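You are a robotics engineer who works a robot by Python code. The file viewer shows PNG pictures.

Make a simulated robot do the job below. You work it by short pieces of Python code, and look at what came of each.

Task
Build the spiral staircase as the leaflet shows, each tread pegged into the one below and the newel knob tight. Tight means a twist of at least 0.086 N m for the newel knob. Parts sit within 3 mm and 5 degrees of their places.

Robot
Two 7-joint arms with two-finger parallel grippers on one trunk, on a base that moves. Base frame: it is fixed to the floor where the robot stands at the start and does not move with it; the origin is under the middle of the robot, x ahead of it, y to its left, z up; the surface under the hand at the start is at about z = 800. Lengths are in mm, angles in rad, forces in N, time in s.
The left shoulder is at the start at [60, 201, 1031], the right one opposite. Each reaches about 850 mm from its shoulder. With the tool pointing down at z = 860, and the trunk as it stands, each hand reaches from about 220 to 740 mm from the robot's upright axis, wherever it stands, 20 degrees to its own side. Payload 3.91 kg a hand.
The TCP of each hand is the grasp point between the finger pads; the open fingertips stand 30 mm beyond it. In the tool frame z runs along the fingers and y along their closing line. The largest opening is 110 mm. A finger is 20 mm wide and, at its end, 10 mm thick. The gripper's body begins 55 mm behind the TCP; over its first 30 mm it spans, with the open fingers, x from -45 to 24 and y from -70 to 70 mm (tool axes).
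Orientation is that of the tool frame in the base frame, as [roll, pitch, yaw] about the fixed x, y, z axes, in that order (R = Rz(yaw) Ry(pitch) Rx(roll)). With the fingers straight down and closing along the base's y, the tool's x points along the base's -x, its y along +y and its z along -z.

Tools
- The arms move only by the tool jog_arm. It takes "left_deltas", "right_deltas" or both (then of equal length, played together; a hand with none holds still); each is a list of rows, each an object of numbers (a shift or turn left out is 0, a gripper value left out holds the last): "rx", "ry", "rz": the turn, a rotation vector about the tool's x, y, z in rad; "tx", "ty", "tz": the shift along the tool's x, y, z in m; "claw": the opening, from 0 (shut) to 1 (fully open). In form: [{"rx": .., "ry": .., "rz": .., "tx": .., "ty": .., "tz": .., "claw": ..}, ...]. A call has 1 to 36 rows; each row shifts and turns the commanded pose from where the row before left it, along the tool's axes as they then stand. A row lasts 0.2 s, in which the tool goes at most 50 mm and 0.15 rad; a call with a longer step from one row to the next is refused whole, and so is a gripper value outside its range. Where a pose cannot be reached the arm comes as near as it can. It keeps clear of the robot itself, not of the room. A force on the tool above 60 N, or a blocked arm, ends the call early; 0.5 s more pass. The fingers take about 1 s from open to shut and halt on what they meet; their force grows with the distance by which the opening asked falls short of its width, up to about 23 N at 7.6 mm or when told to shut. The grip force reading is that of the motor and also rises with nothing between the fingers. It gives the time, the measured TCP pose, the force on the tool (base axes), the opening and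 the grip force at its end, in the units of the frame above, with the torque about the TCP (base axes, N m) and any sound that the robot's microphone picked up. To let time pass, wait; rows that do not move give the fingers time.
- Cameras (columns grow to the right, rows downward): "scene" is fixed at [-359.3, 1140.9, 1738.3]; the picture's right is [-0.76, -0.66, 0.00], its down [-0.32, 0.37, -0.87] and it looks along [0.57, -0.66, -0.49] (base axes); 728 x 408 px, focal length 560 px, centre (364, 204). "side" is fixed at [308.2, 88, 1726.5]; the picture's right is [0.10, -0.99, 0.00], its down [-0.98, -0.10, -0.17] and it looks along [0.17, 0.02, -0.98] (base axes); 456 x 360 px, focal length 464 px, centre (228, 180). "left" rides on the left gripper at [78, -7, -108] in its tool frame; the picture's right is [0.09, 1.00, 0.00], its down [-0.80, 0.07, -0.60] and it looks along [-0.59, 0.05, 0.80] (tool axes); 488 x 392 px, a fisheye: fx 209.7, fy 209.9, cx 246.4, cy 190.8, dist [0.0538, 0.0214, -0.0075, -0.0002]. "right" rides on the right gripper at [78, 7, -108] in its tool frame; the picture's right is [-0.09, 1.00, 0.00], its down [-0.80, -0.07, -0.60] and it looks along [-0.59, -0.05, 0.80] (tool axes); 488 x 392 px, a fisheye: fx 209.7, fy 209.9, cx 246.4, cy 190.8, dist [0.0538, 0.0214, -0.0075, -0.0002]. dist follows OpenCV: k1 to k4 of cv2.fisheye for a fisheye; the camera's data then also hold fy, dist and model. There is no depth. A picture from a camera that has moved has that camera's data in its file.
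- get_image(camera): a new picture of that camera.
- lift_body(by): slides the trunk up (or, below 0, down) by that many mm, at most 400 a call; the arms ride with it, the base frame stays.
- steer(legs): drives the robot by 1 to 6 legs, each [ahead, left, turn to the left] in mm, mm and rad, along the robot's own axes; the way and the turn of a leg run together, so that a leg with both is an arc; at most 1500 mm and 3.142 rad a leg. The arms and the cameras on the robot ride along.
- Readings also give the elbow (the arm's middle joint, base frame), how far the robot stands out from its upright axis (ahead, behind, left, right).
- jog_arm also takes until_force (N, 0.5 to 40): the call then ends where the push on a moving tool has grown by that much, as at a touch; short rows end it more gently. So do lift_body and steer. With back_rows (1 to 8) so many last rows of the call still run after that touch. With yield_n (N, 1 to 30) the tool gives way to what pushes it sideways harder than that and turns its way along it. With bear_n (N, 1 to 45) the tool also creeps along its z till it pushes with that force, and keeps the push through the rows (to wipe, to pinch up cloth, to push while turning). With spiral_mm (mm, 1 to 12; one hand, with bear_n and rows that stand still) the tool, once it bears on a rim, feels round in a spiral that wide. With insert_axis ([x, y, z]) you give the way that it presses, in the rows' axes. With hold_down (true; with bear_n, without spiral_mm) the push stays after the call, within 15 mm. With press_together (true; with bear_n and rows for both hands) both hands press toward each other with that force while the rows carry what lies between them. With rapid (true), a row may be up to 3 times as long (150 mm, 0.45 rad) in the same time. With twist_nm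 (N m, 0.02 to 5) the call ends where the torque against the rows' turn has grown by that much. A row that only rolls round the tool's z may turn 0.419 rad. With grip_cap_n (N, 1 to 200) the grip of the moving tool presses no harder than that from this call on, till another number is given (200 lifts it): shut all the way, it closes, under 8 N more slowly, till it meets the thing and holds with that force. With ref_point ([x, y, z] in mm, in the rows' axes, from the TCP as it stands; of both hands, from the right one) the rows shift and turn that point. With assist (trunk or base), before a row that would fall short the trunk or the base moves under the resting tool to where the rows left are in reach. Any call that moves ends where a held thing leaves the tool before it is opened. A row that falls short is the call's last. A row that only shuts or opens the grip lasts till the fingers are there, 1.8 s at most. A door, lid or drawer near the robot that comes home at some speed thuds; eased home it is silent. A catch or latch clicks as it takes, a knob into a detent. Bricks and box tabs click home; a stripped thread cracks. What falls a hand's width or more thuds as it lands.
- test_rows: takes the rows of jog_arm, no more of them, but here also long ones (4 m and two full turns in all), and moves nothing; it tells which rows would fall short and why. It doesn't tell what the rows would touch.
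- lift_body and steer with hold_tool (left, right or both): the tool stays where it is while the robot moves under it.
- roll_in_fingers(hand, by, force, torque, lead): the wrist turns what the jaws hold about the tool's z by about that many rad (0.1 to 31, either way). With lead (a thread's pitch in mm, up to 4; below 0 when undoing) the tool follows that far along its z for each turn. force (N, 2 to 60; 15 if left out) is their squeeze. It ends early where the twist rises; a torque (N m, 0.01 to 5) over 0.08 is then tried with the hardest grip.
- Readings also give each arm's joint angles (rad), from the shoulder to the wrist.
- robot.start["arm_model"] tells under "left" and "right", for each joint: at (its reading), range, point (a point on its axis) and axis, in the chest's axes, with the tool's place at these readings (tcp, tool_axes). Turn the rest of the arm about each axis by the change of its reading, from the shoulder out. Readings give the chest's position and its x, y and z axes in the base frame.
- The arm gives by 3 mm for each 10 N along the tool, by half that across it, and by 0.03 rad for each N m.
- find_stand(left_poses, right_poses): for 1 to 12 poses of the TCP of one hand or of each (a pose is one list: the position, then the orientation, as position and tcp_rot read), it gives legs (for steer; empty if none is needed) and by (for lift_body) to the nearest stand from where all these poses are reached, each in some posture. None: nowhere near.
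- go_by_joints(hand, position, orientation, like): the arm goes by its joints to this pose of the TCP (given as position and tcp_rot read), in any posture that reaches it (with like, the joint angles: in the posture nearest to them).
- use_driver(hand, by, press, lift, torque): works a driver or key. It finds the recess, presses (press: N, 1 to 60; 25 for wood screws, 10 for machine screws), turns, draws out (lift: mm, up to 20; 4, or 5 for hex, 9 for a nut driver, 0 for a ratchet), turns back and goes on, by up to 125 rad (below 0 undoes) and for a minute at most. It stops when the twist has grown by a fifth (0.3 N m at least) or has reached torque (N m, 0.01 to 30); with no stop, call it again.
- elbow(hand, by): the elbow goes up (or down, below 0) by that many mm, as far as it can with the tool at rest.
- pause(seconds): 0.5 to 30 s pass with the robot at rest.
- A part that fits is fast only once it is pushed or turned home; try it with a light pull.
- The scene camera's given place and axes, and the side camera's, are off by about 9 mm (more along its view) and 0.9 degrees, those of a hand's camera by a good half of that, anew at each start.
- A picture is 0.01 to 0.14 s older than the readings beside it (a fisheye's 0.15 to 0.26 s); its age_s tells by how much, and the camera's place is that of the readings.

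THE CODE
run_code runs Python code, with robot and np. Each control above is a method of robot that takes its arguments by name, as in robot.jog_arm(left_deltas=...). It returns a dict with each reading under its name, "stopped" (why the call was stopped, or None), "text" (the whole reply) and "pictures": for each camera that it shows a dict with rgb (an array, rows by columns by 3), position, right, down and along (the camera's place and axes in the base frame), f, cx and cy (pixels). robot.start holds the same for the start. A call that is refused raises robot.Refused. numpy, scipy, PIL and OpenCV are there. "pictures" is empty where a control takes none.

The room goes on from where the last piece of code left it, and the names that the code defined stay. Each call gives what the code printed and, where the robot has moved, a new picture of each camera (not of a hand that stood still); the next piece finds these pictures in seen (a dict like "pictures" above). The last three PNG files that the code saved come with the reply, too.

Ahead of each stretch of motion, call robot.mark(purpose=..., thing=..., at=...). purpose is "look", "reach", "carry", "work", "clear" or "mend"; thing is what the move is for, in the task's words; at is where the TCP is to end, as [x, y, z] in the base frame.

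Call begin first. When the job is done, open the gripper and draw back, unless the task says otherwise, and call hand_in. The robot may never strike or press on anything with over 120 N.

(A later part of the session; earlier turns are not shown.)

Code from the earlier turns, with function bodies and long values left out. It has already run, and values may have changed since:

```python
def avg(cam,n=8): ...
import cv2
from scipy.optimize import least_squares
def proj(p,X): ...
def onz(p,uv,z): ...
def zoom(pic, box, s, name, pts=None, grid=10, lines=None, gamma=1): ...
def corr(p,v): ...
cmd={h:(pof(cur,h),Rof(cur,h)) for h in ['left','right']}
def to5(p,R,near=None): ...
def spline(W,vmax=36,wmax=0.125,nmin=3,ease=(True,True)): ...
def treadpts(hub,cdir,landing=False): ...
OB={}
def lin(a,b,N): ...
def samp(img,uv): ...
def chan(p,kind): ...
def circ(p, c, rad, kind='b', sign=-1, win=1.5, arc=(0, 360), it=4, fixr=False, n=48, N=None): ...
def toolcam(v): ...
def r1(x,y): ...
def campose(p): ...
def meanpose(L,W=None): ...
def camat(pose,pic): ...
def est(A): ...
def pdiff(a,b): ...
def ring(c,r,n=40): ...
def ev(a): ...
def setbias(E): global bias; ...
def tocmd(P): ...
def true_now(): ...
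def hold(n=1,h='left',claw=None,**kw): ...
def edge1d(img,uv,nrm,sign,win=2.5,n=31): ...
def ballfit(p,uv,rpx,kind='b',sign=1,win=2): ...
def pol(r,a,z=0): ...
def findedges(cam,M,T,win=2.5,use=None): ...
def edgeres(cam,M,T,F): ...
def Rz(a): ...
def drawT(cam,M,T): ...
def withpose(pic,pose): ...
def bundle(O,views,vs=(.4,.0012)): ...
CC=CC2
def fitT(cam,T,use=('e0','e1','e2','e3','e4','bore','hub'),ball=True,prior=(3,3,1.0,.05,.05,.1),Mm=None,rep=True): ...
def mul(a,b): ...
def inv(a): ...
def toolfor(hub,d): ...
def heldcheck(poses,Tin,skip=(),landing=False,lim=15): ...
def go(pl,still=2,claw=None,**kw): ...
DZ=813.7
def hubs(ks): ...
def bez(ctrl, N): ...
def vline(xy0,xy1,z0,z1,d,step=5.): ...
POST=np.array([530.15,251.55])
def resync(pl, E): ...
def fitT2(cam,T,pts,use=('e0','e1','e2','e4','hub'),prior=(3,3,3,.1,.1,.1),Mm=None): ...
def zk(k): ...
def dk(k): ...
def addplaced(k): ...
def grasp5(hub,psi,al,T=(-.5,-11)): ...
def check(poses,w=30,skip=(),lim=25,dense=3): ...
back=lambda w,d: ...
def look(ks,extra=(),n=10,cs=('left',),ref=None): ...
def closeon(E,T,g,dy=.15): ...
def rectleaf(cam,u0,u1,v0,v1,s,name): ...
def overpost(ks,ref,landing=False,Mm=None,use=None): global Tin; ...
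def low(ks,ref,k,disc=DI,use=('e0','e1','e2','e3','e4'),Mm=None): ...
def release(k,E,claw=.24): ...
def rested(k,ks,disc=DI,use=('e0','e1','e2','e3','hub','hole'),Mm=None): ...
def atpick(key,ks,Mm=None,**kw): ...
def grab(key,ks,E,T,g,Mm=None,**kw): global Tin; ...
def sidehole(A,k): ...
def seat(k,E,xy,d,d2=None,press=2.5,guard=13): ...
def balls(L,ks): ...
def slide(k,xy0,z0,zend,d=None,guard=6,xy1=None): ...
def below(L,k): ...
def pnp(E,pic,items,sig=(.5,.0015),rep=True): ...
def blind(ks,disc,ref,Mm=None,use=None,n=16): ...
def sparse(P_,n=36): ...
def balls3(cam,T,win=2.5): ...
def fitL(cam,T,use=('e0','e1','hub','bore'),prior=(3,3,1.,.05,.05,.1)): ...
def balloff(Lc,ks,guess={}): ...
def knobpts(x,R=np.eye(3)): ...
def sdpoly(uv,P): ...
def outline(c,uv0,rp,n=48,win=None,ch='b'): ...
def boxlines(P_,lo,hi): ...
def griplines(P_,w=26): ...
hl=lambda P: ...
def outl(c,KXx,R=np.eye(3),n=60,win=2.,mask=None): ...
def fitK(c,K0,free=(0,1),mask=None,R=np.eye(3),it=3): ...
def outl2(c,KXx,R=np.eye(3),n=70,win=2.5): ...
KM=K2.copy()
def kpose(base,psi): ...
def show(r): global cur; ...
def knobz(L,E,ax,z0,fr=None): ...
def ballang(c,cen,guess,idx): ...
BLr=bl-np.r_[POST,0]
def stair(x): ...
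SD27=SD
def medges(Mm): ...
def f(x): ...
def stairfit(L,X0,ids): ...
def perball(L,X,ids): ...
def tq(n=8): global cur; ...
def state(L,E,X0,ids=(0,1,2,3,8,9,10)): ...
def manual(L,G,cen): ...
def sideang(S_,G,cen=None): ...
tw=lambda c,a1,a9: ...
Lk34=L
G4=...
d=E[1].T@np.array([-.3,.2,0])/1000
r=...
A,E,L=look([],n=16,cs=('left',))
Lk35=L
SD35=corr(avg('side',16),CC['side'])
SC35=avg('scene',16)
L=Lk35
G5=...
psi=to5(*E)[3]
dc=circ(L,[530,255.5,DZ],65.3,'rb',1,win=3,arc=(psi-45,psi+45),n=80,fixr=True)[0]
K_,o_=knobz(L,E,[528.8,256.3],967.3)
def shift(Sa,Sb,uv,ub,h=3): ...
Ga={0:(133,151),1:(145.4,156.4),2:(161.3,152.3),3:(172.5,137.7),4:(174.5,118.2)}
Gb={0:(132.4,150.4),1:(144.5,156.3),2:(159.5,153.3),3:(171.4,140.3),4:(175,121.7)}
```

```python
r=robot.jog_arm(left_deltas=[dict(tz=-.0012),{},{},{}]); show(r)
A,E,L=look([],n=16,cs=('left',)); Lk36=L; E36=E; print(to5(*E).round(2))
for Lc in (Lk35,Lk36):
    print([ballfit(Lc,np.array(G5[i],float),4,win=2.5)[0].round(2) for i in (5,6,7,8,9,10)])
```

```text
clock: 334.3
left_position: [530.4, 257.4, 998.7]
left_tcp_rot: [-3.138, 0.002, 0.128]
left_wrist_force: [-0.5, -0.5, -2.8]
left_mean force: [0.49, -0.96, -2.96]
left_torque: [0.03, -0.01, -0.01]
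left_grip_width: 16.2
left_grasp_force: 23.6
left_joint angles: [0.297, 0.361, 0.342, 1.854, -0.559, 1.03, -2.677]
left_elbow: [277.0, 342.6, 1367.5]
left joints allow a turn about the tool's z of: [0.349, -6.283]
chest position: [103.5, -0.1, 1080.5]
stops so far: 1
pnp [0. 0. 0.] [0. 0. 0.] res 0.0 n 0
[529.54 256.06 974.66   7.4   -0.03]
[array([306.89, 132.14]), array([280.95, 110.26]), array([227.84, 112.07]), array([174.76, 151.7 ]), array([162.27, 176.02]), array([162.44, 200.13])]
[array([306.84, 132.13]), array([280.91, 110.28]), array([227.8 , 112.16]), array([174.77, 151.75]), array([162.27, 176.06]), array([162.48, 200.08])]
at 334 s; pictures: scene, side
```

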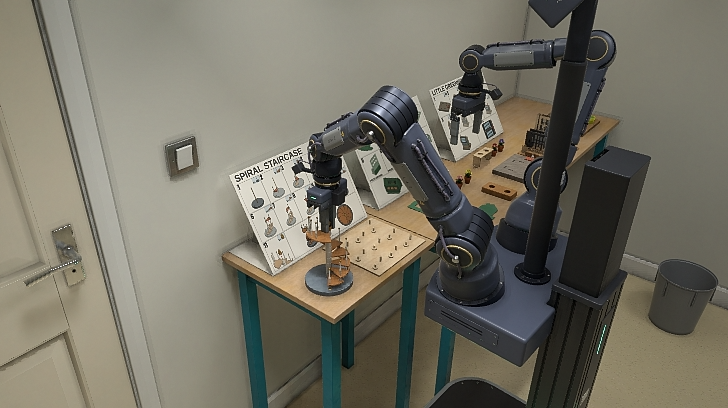

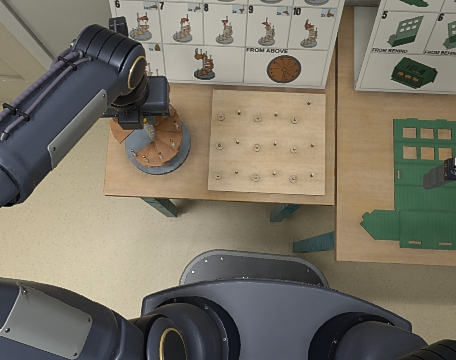

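```python
rows=[dict(tz=.0005),dict(claw=.235)]+[dict(rz=-a) for a in (.2,.4,.4,.4,.4,.4,.4,.4,.2)]+[dict(claw=0.),dict(tz=.002),dict(tz=.002),{},{}]
r=robot.jog_arm(left_deltas=rows); show(r)
F=np.array(r['left_mean force']); A,E,L=look([],n=10,cs=('left',)); Lk37=L; E37=E; print(to5(*E).round(2))
K_,o_=knobz(L,E,[530.3,255.6],967.3)
zoom(L,(160,50,340,230),5.5,'a.png',pts=proj(L,tw([530.3,255.5],-24.3,-31)))
```

```text
clock: 338.8
left_position: [530.1, 255.2, 1000.2]
left_tcp_rot: [3.142, 0.0, -2.956]
left_wrist_force: [-2.7, -1.7, 9.1]
left_mean force: [-2.79, -1.33, 9.49]
left_torque: [-0.01, 0.09, -0.05]
left_grip_width: 16.7
left_grasp_force: 22.7
left_joint angles: [-0.136, 0.349, -0.194, 1.85, -0.349, 0.96, 0.339]
left_elbow: [276.2, 294.1, 1383.4]
left joints allow a turn about the tool's z of: [3.665, -3.84]
chest position: [101.8, -0.9, 1080.0]
stops so far: 1
pnp [0. 0. 0.] [0. 0. 0.] res 0.0 n 0
[530.08 255.79 975.53 190.56  -0.01]
knob [530.26 255.81 968.93] bias -0.19 in tool [-0.18 -0.02 30.6 ]
at 339 s; pictures: scene, left, side, a.png
```

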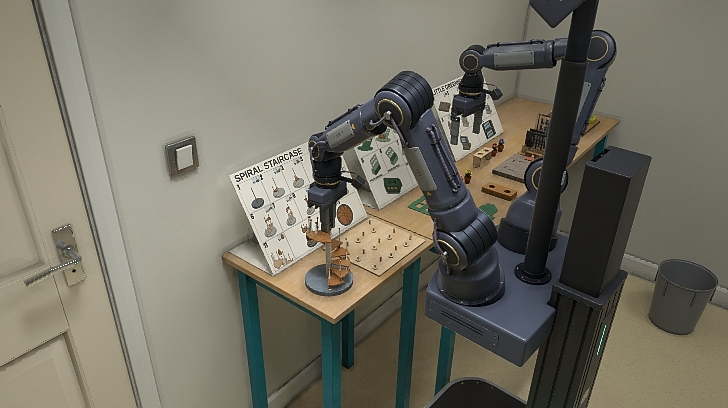

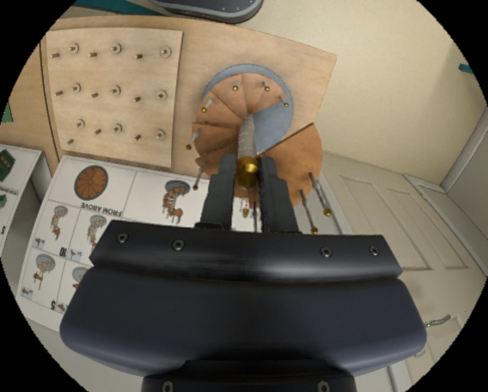

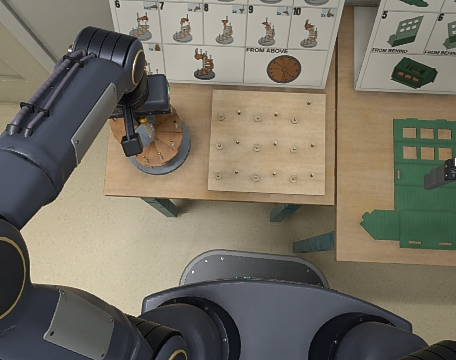

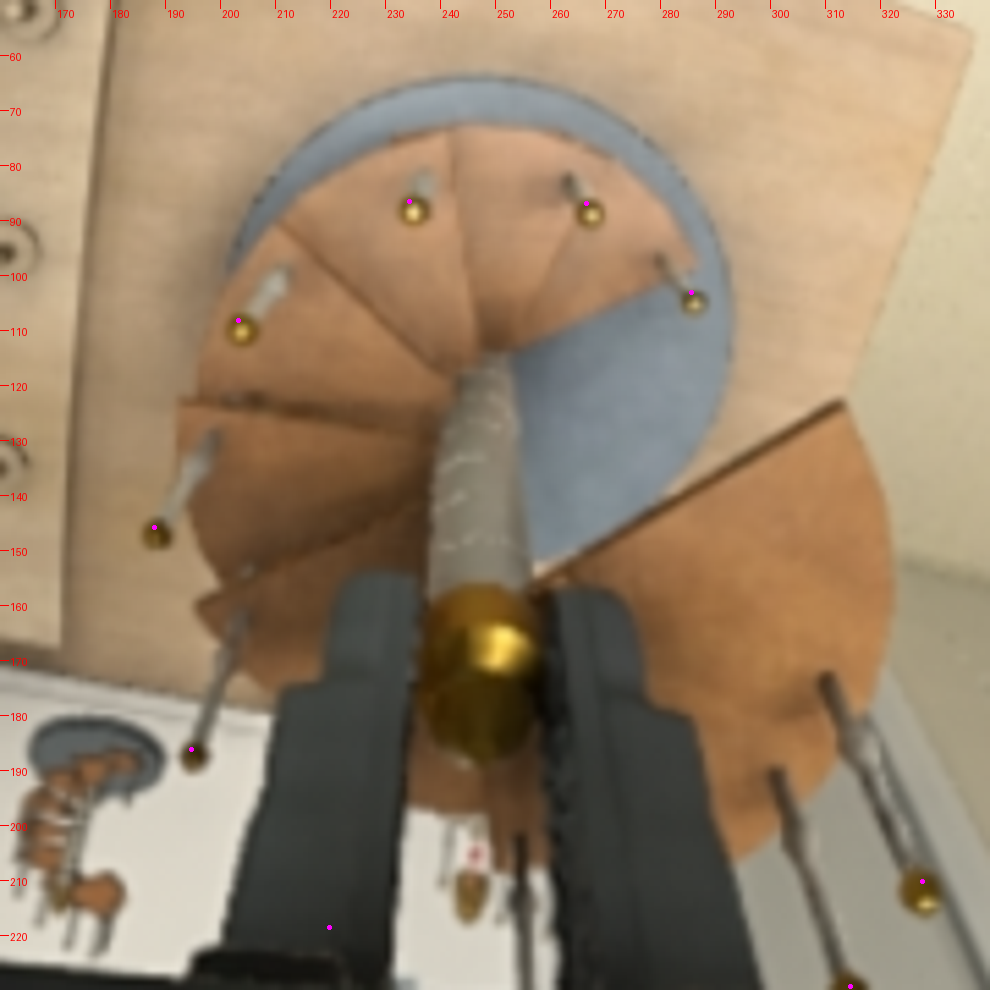

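```python
d=E[1].T@np.r_[F[:2]*.13,0]/1000
r=robot.jog_arm(left_deltas=[dict(tx=float(d[0]),ty=float(d[1]),rz=.03)]+[dict(rz=.06)]*33+[{},{}],twist_nm=.12); show(r)
R_=tq(3)
A,E,L=look([],n=12,cs=('left',)); Lk38=L; E38=E; print(to5(*E).round(2))
zoom(L,(160,50,340,230),5.5,'a.png',pts=proj(L,tw([530,255.8],-24.3,-31)))
SD38=corr(avg('side',16),CC['side']); zoom(SD38,(105,90,200,180),10,'b.png',pts=proj(SD27,stair([530.6,255.4,-22.4])))
```

```text
clock: 339.9
left_position: [530.7, 255.8, 998.7]
left_tcp_rot: [3.142, 0.003, -3.024]
left_wrist_force: [0.9, 0.0, 1.0]
left_torque: [0.01, 0.04, -0.09]
left_grip_width: 16.7
left_grasp_force: 22.8
left_joint angles: [-0.129, 0.346, -0.183, 1.855, -0.354, 0.958, 0.281]
left_elbow: [272.1, 295.5, 1386.6]
left joints allow a turn about the tool's z of: [3.491, -4.014]
chest position: [104.4, 0.6, 1080.5]
stops so far: 1
stopped in row 4 (left hand): the torque grew by the amount asked; the commanded pose is now the measured one
Tz [-0.01 -0.03 -0.04] mean [ 0.04  -0.023 -0.027] F [ 1.52  0.51 -0.15] [ 1.25  0.61 -0.2 ]
pnp [0. 0. 0.] [0. 0. 0.] res 0.0 n 0
[530.3  256.23 974.61 186.95  -0.07]
at 341 s; pictures: scene, left, side, a.png, b.png
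```

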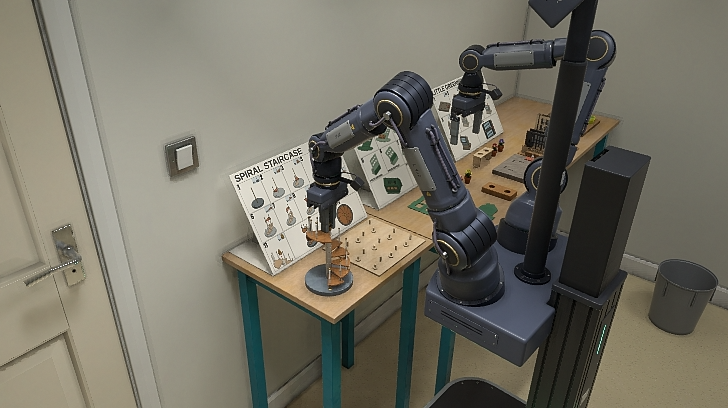

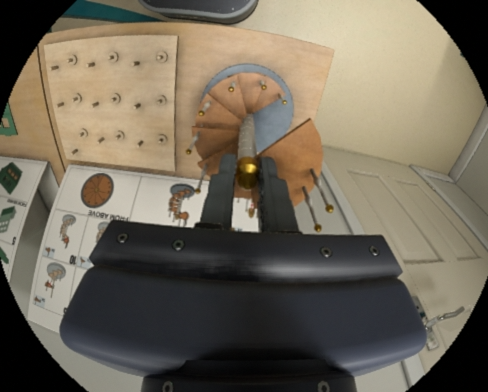

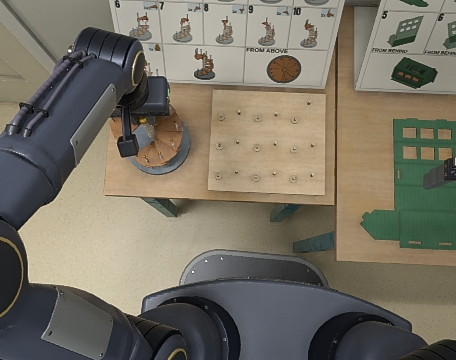

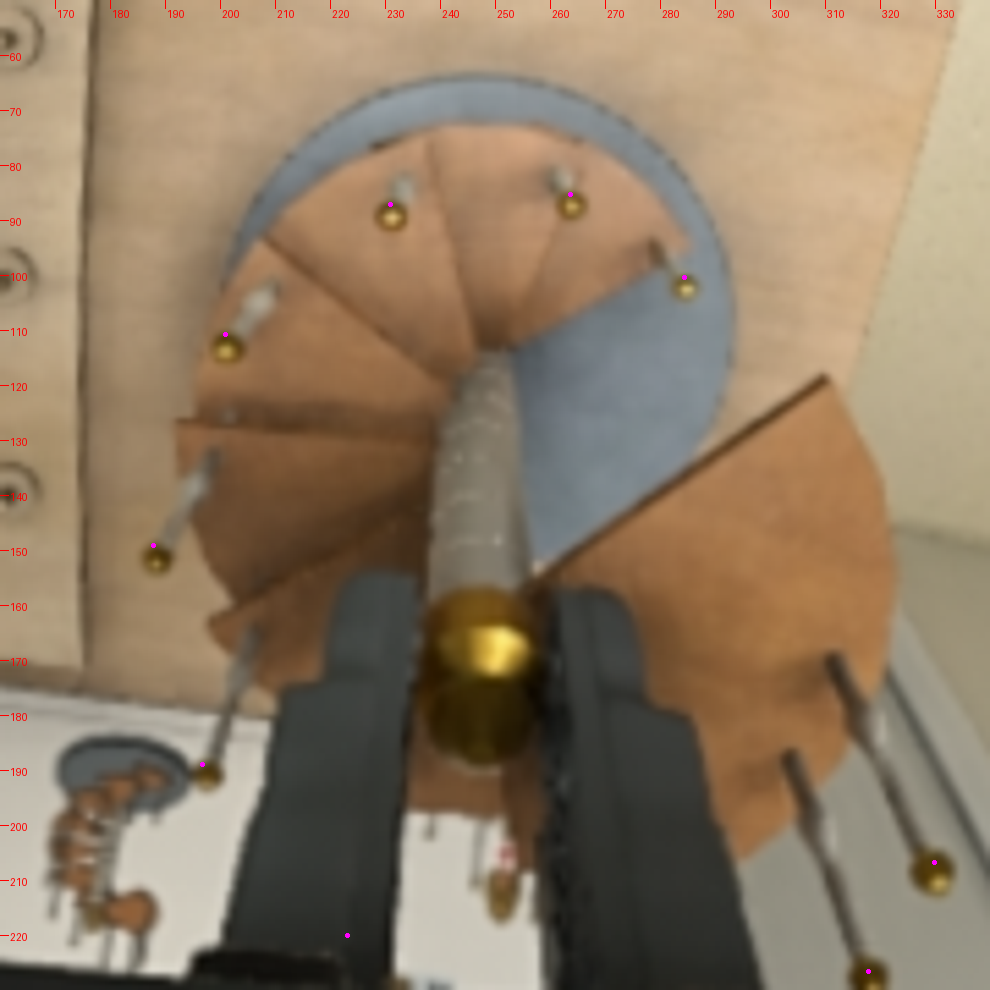

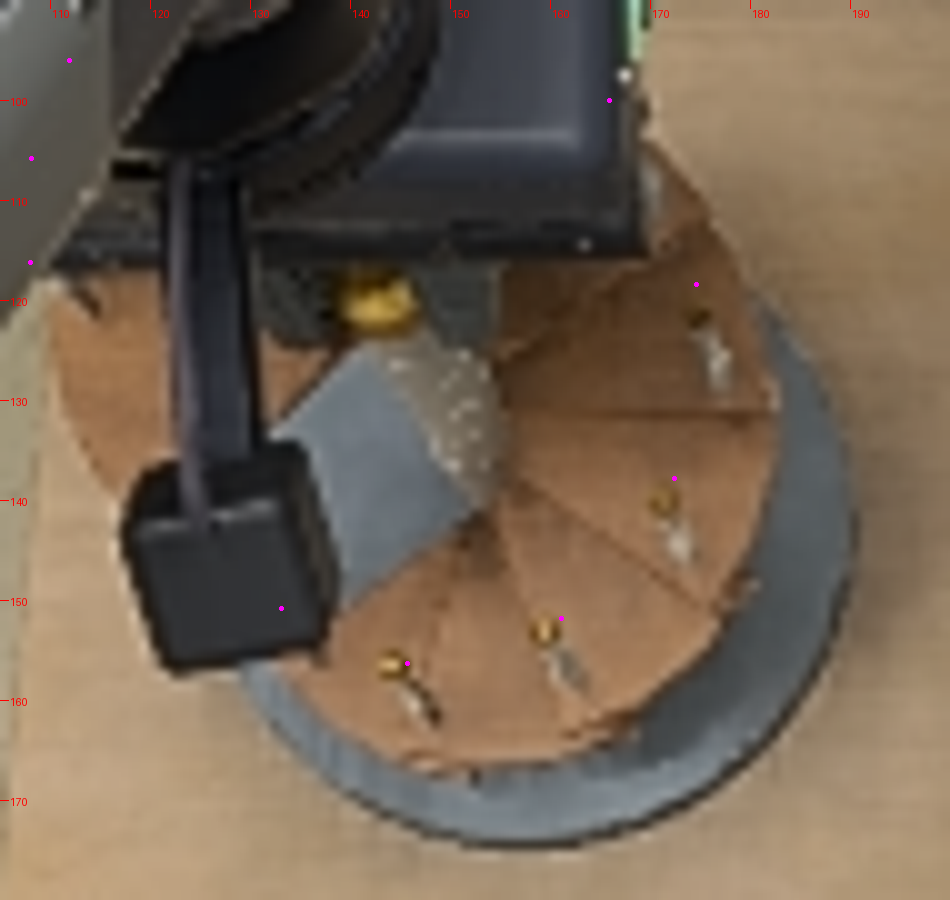

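```python
r=robot.jog_arm(left_deltas=[dict(tz=.002),dict(tz=.002,rz=.02)]+[dict(rz=.03)]*4+[{},{}],twist_nm=.22); show(r)
R_=tq(8)
A,E,L=look([],n=12,cs=('left',)); Lk39=L; E39=E; print(to5(*E).round(2))
zoom(L,(160,50,340,230),5.5,'a.png',pts=proj(L,tw([530.3,255.8],-24.3,-31)))
```

```text
clock: 343.4
left_position: [530.5, 255.8, 998.5]
left_tcp_rot: [3.142, 0.001, -3.1]
left_wrist_force: [-1.1, -1.4, 2.6]
left_torque: [0.01, 0.04, 0.03]
left_grip_width: 16.4
left_grasp_force: 22.6
left_joint angles: [-0.119, 0.347, -0.171, 1.855, -0.361, 0.958, 0.211]
left_elbow: [277.3, 298.6, 1381.0]
left joints allow a turn about the tool's z of: [3.491, -4.014]
chest position: [104.0, 0.3, 1080.6]
stops so far: 1
stopped in row 5 (left hand): the torque grew by the amount asked; the commanded pose is now the measured one
Tz [0.03 0.05 0.05 0.02 0.05 0.03 0.05 0.06] mean [-0.022  0.025  0.042] F [-1.28 -1.33  2.73] [-0.99 -1.71  2.18]
pnp [0. 0. 0.] [0. 0. 0.] res 0.0 n 0
[530.16 255.9  973.94 182.48  -0.05]
at 347 s; pictures: scene, left, side, a.png
```

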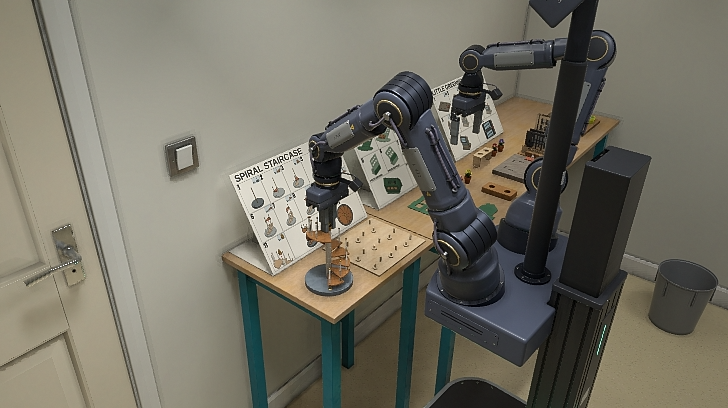

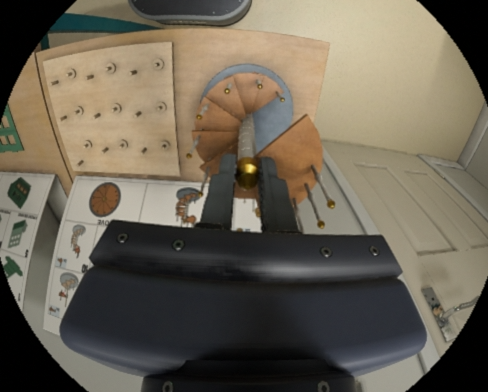

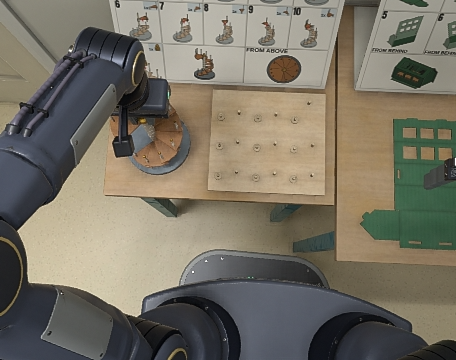

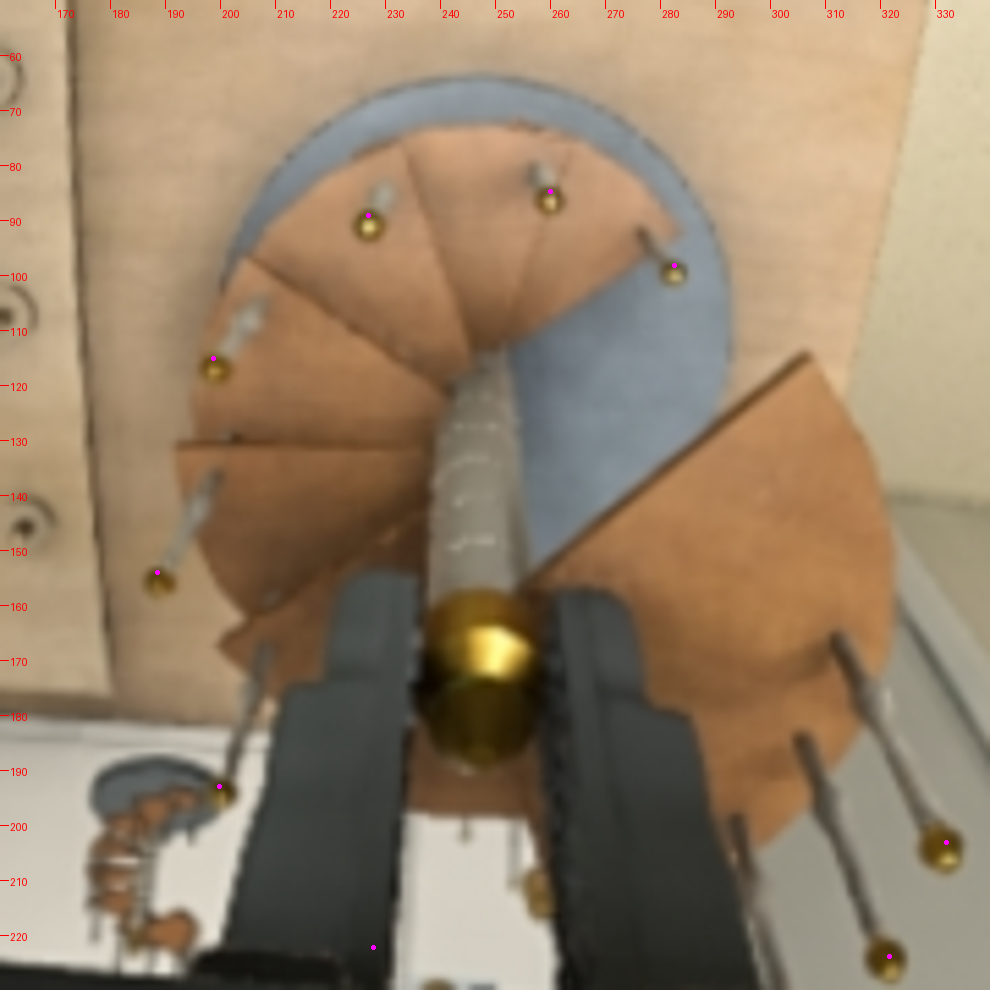

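```python
L=Lk39; G6={0:(282.6,99.4),1:(260,86.3),2:(227,90.8),3:(199.2,116.5),4:(189,155.5),5:(200,194),9:(321,224),10:(331,204)}
psi=to5(*E)[3]; dc=circ(L,[530,255.5,DZ],65.3,'rb',1,win=3,arc=(psi-90,psi+45),n=100,fixr=True)[0]; print(dc)
def twistfit(L,G,x0=(530.3,255.8,-24.3,-31,0)):
    ids=list(G); U=np.array([ballfit(L,np.array(G[i],float),2.6*L['f']/np.linalg.norm(stair([530,255,-25])[i]-L['position']),win=1.8)[0] for i in ids])
    s=least_squares(lambda x:(proj(L,tw(x[:2],x[2],x[3])[ids]+[0,0,x[4]])-U).ravel(),x0,loss='soft_l1'); print(s.x.round(2),np.abs(s.fun).max().round(2)); manual(L,G,s.x[:2]); return s.x
XT=twistfit(L,G6); XT5=twistfit(Lk35,G5)
AXS=np.array([529.9,256.0])
cmd['left']=(E[0].copy(),E[1].copy()); setbias(E); w0=to5(*E,near=182)
aL=-31.1; az=dk(9)+1.9+aL; print('azimuth of middle baluster',az)
for k in range(1,10): OB['s%d'%k]=treadpts([*AXS,zk(k)],dk(k)-24.3+(aL+24.3)*(k-1)/8,k==9)
OB['knob']=np.vstack(knobpts(np.r_[AXS,967.3,KM[3:]])); OB['post']=OB['post']+np.r_[AXS-POST,0]
gb=np.r_[AXS+46.9*ev(az)[:2],1009,az+180,0]; print(gb)
W=[w0,w0+[0,0,25,0,0],np.r_[w0[:2]+4*ev(az)[:2],1042,205,0],np.r_[gb[:2]-4*ev(az)[:2],1046,gb[3]-3,0],gb+[0,0,18,0,0],gb]
pl=spline(W,vmax=20,wmax=.13); print(len(pl))
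for p in pl: print(to5(*p).round(1))
print(check([E]+pl[:5],w=27,lim=15,dense=5)); print(check(pl[4:],w=52,lim=15,dense=5))
```

```text
[530.812 255.652 813.7  ]
[532.2  256.1  -24.39 -30.45  -0.72] 0.15
{1: (-24.2, 49.9), 2: (-25.0, 50.0), 3: (-26.1, 50.1), 4: (-27.0, 49.8), 5: (-27.7, 49.8), 6: (-28.5, 49.3), 10: (-29.7, 49.3), 11: (-29.8, 49.5)}
[528.61 256.34 -23.58 -31.34   0.04] 0.81
{4: (-26.7, 50.1), 5: (-27.5, 50.4), 6: (-28.6, 50.4), 7: (-29.5, 49.8), 8: (-29.8, 49.7), 9: (-31.3, 49.9), 10: (-31.6, 50.0), 11: (-31.8, 49.8)}
azimuth of middle baluster 438.74999999999994
[ 539.05   301.999 1009.     618.75     0.   ]
63
[530.2 255.9 977.9 182.6  -0. ]
[530.2 256.1 987.8 184.1  -0. ]
[ 530.4  256.9 1000.   189.8   -0. ]
[ 530.5  257.8 1007.8  197.2   -0. ]
[ 530.7  258.6 1013.   204.5   -0. ]
[ 530.8  259.4 1017.   211.9   -0. ]
[ 531.   260.2 1020.1  219.3   -0. ]
[ 531.2  261.  1022.7  226.7   -0. ]
[ 531.3  261.8 1024.9  234.1   -0. ]
[ 531.5  262.6 1026.8  241.5   -0. ]
[ 531.6  263.3 1028.5  248.9   -0. ]
[ 531.7  264.1 1029.9  256.3   -0. ]
[ 531.9  264.8 1031.2  263.6   -0. ]
[ 532.   265.5 1032.4  271.    -0. ]
[ 532.2  266.3 1033.4  278.4   -0. ]
[ 532.3  267.  1034.3  285.8   -0. ]
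[ 532.4  267.7 1035.2  293.2   -0. ]
[ 532.6  268.4 1036.   300.6   -0. ]
[ 532.7  269.1 1036.7  308.    -0. ]
[ 532.9  269.9 1037.3  315.3   -0. ]
[ 533.   270.6 1037.9  322.7   -0. ]
[ 533.1  271.3 1038.4  330.1   -0. ]
[ 533.3  272.  1038.9  337.5   -0. ]
[ 533.4  272.7 1039.4  344.9   -0. ]
[ 533.5  273.4 1039.8  352.3   -0. ]
[ 533.7  274.1 1040.2  359.7   -0. ]
[ 533.8  274.8 1040.6    7.1   -0. ]
[ 534.   275.6 1040.9   14.4   -0. ]
[ 534.1  276.3 1041.2   21.8   -0. ]
[ 534.2  277.  1041.5   29.2   -0. ]
[ 534.4  277.7 1041.7   36.6   -0. ]
[ 534.5  278.4 1041.9   44.    -0. ]
[ 534.6  279.1 1042.1   51.4   -0. ]
[ 534.8  279.8 1042.3   58.8   -0. ]
[ 534.9  280.5 1042.4   66.1   -0. ]
[ 535.   281.2 1042.5   73.5   -0. ]
[ 535.2  282.  1042.6   80.9   -0. ]
[ 535.3  282.7 1042.6   88.3   -0. ]
[ 535.5  283.4 1042.7   95.7   -0. ]
[ 535.6  284.1 1042.7  103.1   -0. ]
[ 535.7  284.8 1042.7  110.5   -0. ]
[ 535.9  285.6 1042.6  117.9   -0. ]
[ 536.   286.3 1042.6  125.2   -0. ]
[ 536.2  287.  1042.5  132.6   -0. ]
[ 536.3  287.8 1042.3  140.    -0. ]
[ 536.4  288.5 1042.2  147.4   -0. ]
[ 536.6  289.2 1042.   154.8   -0. ]
[ 536.7  290.  1041.8  162.2   -0. ]
[ 536.9  290.8 1041.5  169.6   -0. ]
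[ 537.   291.5 1041.2  176.9   -0. ]
[ 537.2  292.3 1040.8  184.3   -0. ]
[ 537.3  293.1 1040.4  191.7    0. ]
[ 537.5  293.9 1039.8  199.1    0. ]
[ 537.6  294.7 1039.2  206.5    0. ]
[ 537.8  295.5 1038.5  213.9    0. ]
[ 538.   296.4 1037.6  221.3    0. ]
[ 538.1  297.3 1036.4  228.7    0. ]
[ 538.3  298.2 1034.9  236.     0. ]
[ 538.5  299.2 1032.7  243.4    0. ]
[ 538.7  300.3 1029.1  250.8    0. ]
[ 538.9  301.4 1022.7  256.7    0. ]
[ 539.   302.  1013.   258.7    0. ]
[ 539.   302.  1009.   258.8    0. ]
post/tip 13.4@0.6; s9/tip 1.3@0.0; knob/tip 4.5@0.2; knob/fing 9.4@0.0
s8/tip 11.0@58.0; s9/tip 8.6@56.2
at 347 s; pictures: none, as the robot has not moved
```

```python
AXS=np.array([530.1,256.0]); aL=-30.7; az=(dk(9)+1.9+aL)%360
gb=np.r_[AXS+46.9*ev(az)[:2],1009,az+180,0]; print(gb)
W=[w0,w0+[0,0,25,0,0],np.r_[w0[:2]+4*ev(az)[:2],1045,205,0],np.r_[gb[:2]-4*ev(az)[:2],1050,gb[3]-3,0],gb+[0,0,18,0,0],gb]
pl=spline(W,vmax=18,wmax=.13); n=len(pl); zz=[to5(*p)[2] for p in pl]; print(n,np.round(zz))
i0=next(i for i,z in enumerate(zz) if z>1024); cl=[.24 if i<=i0 else min(.47,.24+.08*(i-i0)) for i in range(n)]
print(check([E]+pl[:i0+2],w=27,lim=15,dense=5)); print(check(pl[i0+1:],w=52,lim=15,dense=5))
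robot.mark(purpose='clear',thing='newel knob',at=E[0].tolist())
r=robot.jog_arm(left_deltas=[dict(tz=-.0008),dict(claw=.24)]); show(r)
cmd['left']=(E[0].copy(),E[1].copy())
robot.mark(purpose='mend',thing='landing tread',at=pl[-1][0].tolist())
r=go(pl,claw=cl,still=3)
A,E,L=look([],n=20,cs=('left','scene','side'),ref=pl[-1]); Lk40=L; E40=E; print(to5(*E).round(2))
zoom(L,(150,20,350,230),5,'a.png',pts=proj(L,tw(AXS,-24.3,-30.7)))
zoom(A['scene'],(295,195,375,300),10,'b.png',grid=5,gamma=.7)
```

```text
[ 538.928  302.062 1009.     259.15     0.   ]
16 [ 977.  986.  999. 1015. 1026. 1034. 1039. 1043. 1045. 1046. 1046. 1043. 1034. 1021. 1012. 1009.]
post/tip 13.4@0.8; s9/tip 1.3@0.0; knob/tip 4.5@0.2; knob/fing 9.4@0.0
s8/tip 11.2@10.0; s9/tip 8.7@10.0
clock: 348.1
left_position: [529.1, 257.0, 999.2]
left_tcp_rot: [3.14, 0.0, -3.097]
left_wrist_force: [0.7, 0.1, -0.8]
left_torque: [0.01, -0.02, 0.0]
left_grip_width: 26.2
left_grasp_force: 0.0
left_joint angles: [-0.115, 0.347, -0.171, 1.852, -0.36, 0.962, 0.209]
left_elbow: [277.3, 298.6, 1381.0]
left joints allow a turn about the tool's z of: [3.491, -4.014]
chest position: [104.3, 0.6, 1080.7]
stops so far: 1
t 352.0 left w5 [ 538.34  302.42 1009.9   258.93   -0.06] err [-0.63  0.34  0.9 ] [ 0.04 -0.1  -0.22] F [-0.6, -0.3, -0.1] T [-0.03, 0.0, 0.01] w 51.7 g 0.1 q [-0.2   0.31 -0.37  1.74 -0.27  1.07  1.34] chest 1080.7 ["left joints allow a turn about the tool's z of: [4.538, -2.793]", 'stops so far: 1']
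pnp [0. 0. 0.] [0. 0. 0.] res 0.0 n 0
[ 538.28  302.27 1009.43  258.99   -0.04]
at 352 s; pictures: scene, left, side, a.png, b.png
```

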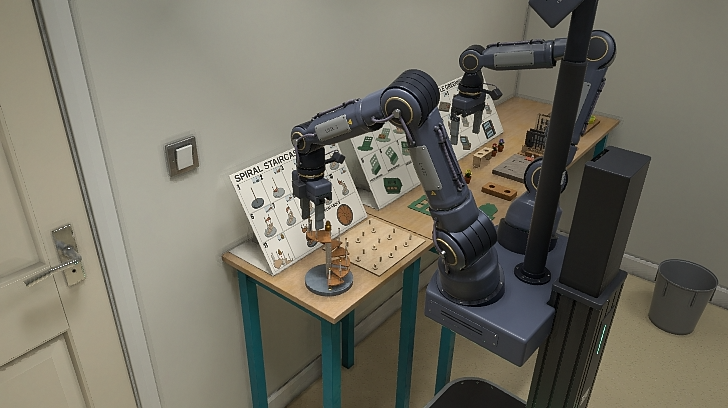

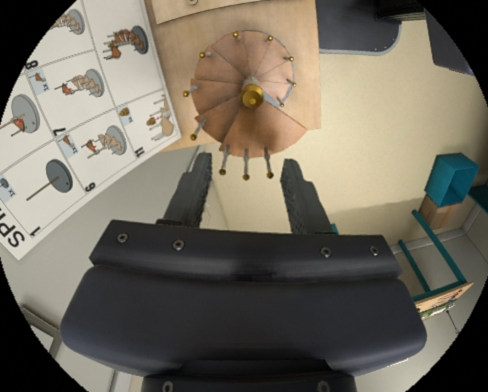

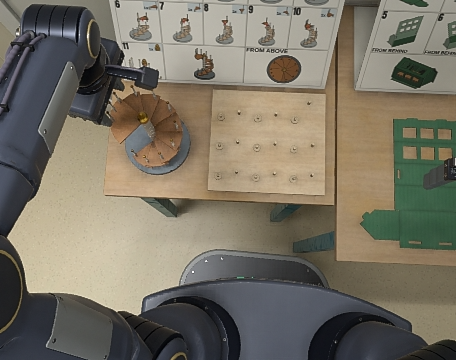

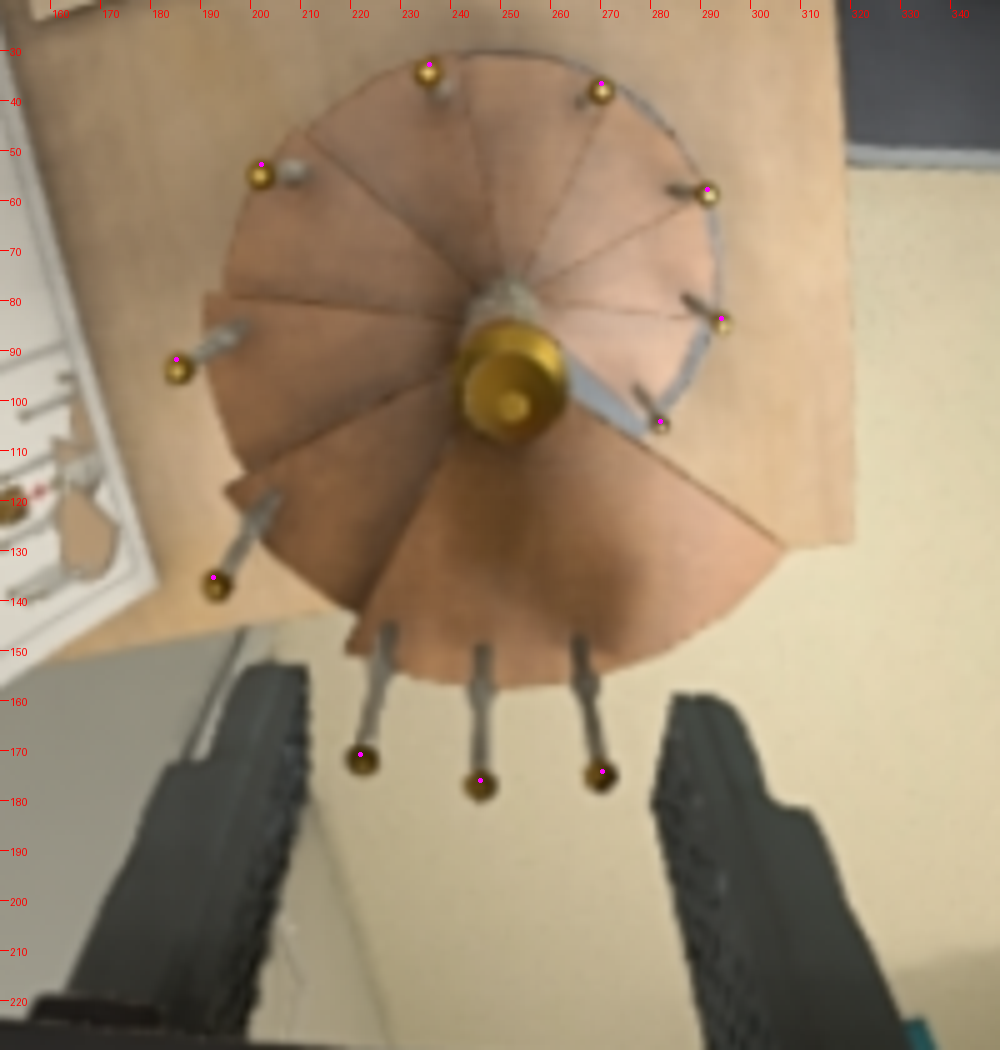

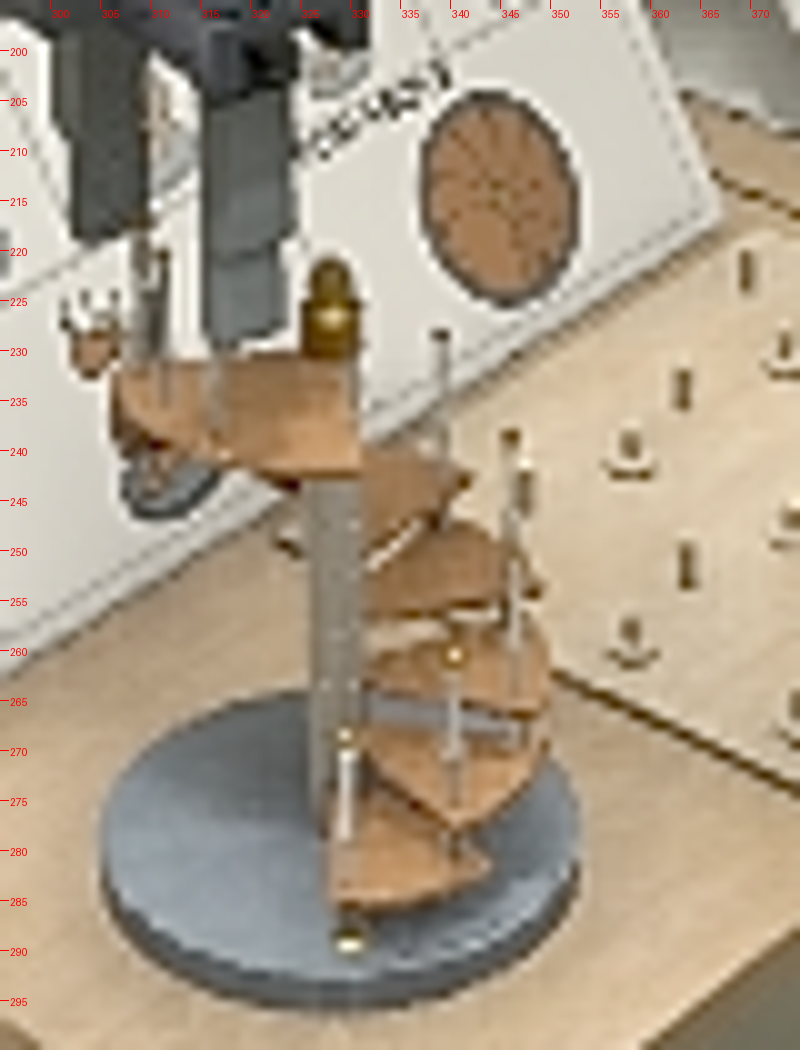

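```python
G7={0:(282,104.6),1:(294.4,84.4),2:(291.4,58.6),3:(270.2,38),4:(235.6,34.4),5:(202,55),6:(185.6,93.6),7:(193.2,137),8:(222.4,171.8),9:(246,176.8),10:(270,175)}
XT=twistfit(L,G7,(530.1,256,-24.3,-30.7,0))
K_,o_=knobz(L,E,XT[:2],967.3)
P3=np.array([np.ravel(onz(L,ballfit(L,np.array(G7[i],float),3.5,win=1.8)[0],BLr[i][2]+XT[4])) for i in (8,9,10)])
print((P3-E[0])@E[1]); ax_t=E[1].T@(np.r_[XT[:2],1011]-E[0]); print('axis in tool',ax_t)
```

```text
[530.21 257.44 -24.1  -30.56  -0.66] 0.4
{1: (-23.8, 49.5), 2: (-25.0, 50.1), 3: (-25.8, 50.2), 4: (-26.8, 49.9), 5: (-27.3, 50.0), 6: (-27.9, 49.9), 7: (-28.8, 49.7), 8: (-29.7, 49.6), 9: (-30.7, 49.5), 10: (-30.7, 49.4), 11: (-30.8, 49.2)}
knob [529.75 257.52 967.08] bias -0.06 in tool [45.58 -0.11 66.32]
[[ -1.367 -17.484  22.511]
 [ -4.284  -0.463  22.486]
 [ -1.096  16.409  22.458]]
axis in tool [45.551 -0.642 22.392]
at 352 s; pictures: none, as the robot has not moved
```

```python
r=robot.jog_arm(left_deltas=[dict(ty=-.00065,claw=.40),dict(claw=0.),{},{}],grip_cap_n=10); show(r)
A,E,L=look([],n=12,cs=('left',)); Lk41=L; E41=E; print(to5(*E).round(2))
zoom(L,(150,20,350,230),5,'a.png',pts=proj(L,tw(XT[:2],XT[2],XT[3])+[0,0,XT[4]]))
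```

```text
clock: 353.9
left_position: [540.1, 302.0, 1033.7]
left_tcp_rot: [-3.14, 0.005, -1.766]
left_wrist_force: [-0.8, -1.4, 0.1]
left_mean force: [-1.44, -0.39, 0.67]
left_torque: [0.01, -0.03, 0.0]
left_grip_width: 37.3
left_grasp_force: 8.3
left_joint angles: [-0.201, 0.312, -0.372, 1.74, -0.274, 1.066, 1.349]
left_elbow: [264.8, 293.3, 1390.2]
left joints allow a turn about the tool's z of: [4.538, -2.793]
chest position: [104.2, 0.6, 1080.7]
stops so far: 1
pnp [0. 0. 0.] [0. 0. 0.] res 0.0 n 0
[ 539.52  302.66 1009.53  258.82   -0.39]
at 354 s; pictures: scene, left, side, a.png
```

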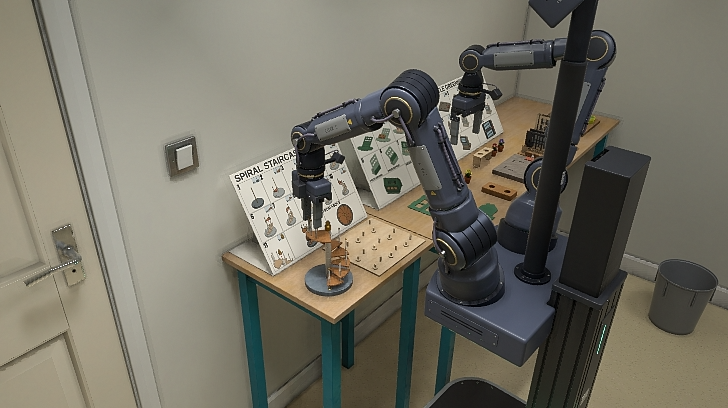

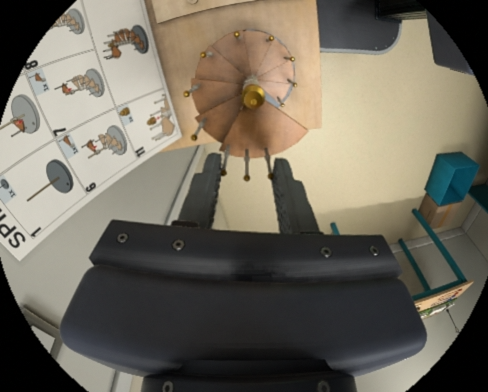

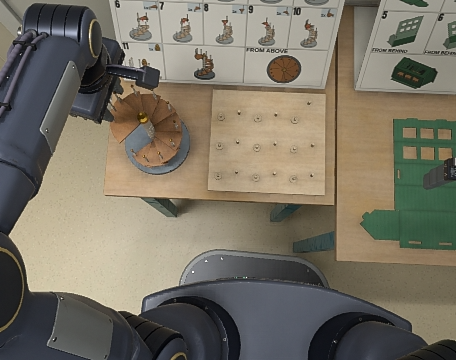

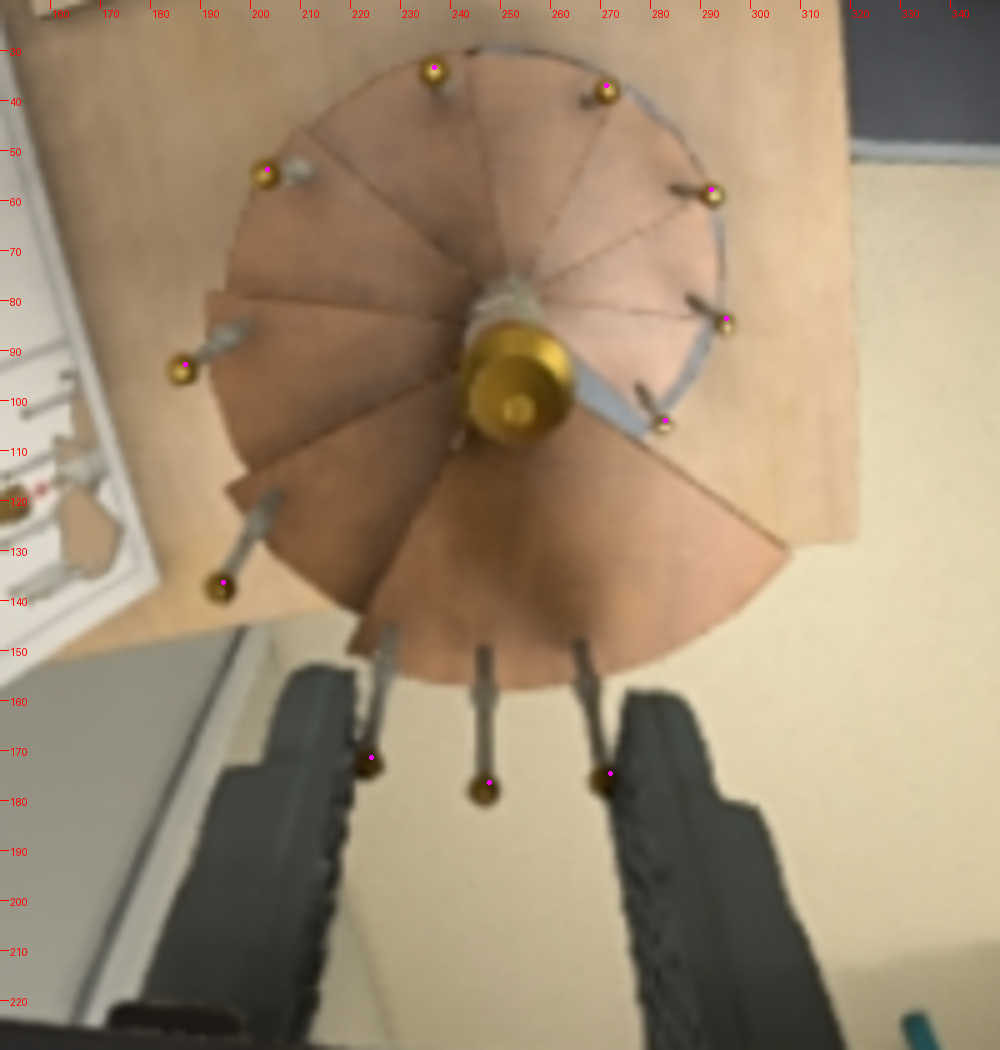

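```python
d=E[1].T@np.array([-.2,-.05,0])/1000
robot.mark(purpose='mend',thing='landing tread',at=(np.r_[AXS+46.9*ev(az+9.5)[:2],E[0][2]]).tolist())
r=robot.jog_arm(left_deltas=[dict(tx=float(d[0]),ty=float(d[1]),rz=-.016)]+[dict(rz=-.027)]*5+[dict(rz=-.016),{},{},{}],ref_point=[45.8,.1,22.],until_force=8); show(r)
A,E,L=look([],n=16,cs=('left','side')); Lk42=L; E42=E; print(to5(*E).round(2))
zoom(L,(150,20,350,230),5,'a.png',pts=proj(L,tw(XT[:2],XT[2],XT[3])+[0,0,XT[4]]))
def findballs(L,X):
    im=L['rgb'].astype(float); y=cv2.GaussianBlur((im[...,1]+8)/(im[...,2]+16),(0,0),1.3); G={}
    for i,uv in enumerate(proj(L,tw(X[:2],X[2],X[3]))):
        u0,v0=uv.astype(int); h=8; w=y[v0-h:v0+h+1,u0-h:u0+h+1]; j=np.unravel_index(w.argmax(),w.shape); c=np.array([u0-h+j[1]+.5,v0-h+j[0]+.5])
        for it in range(2): c=ballfit(L,c,2.6*L['f']/np.linalg.norm(stair([530,255,-25])[i]-L['position']),win=2.5)[0]
        G[i]=c
    return G
G8=findballs(L,np.r_[XT[:2],-23,-23]); print({k:v.round(1).tolist() for k,v in G8.items()})
XT8=twistfit(L,G8,(*XT[:2],-24,-23,0))
```

```text
clock: 356.4
left_position: [530.7, 301.2, 1033.0]
left_tcp_rot: [-3.137, 0.004, -1.594]
left_wrist_force: [1.1, 0.1, 0.4]
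left_mean force: [0.38, 0.57, 0.68]
left_torque: [-0.02, -0.01, 0.08]
left_grip_width: 37.1
left_grasp_force: 8.6
left_joint angles: [-0.225, 0.29, -0.403, 1.77, -0.271, 1.056, 1.515]
left_elbow: [257.6, 291.9, 1391.6]
left joints allow a turn about the tool's z of: [4.712, -2.618]
chest position: [104.4, 0.7, 1080.7]
stops so far: 1
pnp [0. 0. 0.] [0. 0. 0.] res 0.0 n 0
[ 530.39  302.72 1009.27  268.71   -0.25]
{0: [282.0, 110.2], 1: [296.5, 91.9], 2: [296.6, 66.8], 3: [279.2, 44.5], 4: [246.0, 37.3], 5: [211.3, 54.6], 6: [191.6, 92.3], 7: [196.1, 136.8], 8: [223.7, 174.3], 9: [246.3, 180.9], 10: [270.1, 180.9]}
[525.9  260.52 -20.55 -25.29  -0.78] 0.73
{1: (-20.2, 48.6), 2: (-21.3, 50.2), 3: (-21.7, 49.7), 4: (-22.2, 49.6), 5: (-22.7, 50.0), 6: (-23.6, 49.9), 7: (-24.4, 49.6), 8: (-25.0, 49.4), 9: (-25.2, 49.3), 10: (-25.4, 49.5), 11: (-25.4, 49.6)}
at 357 s; pictures: scene, left, side, a.png
```

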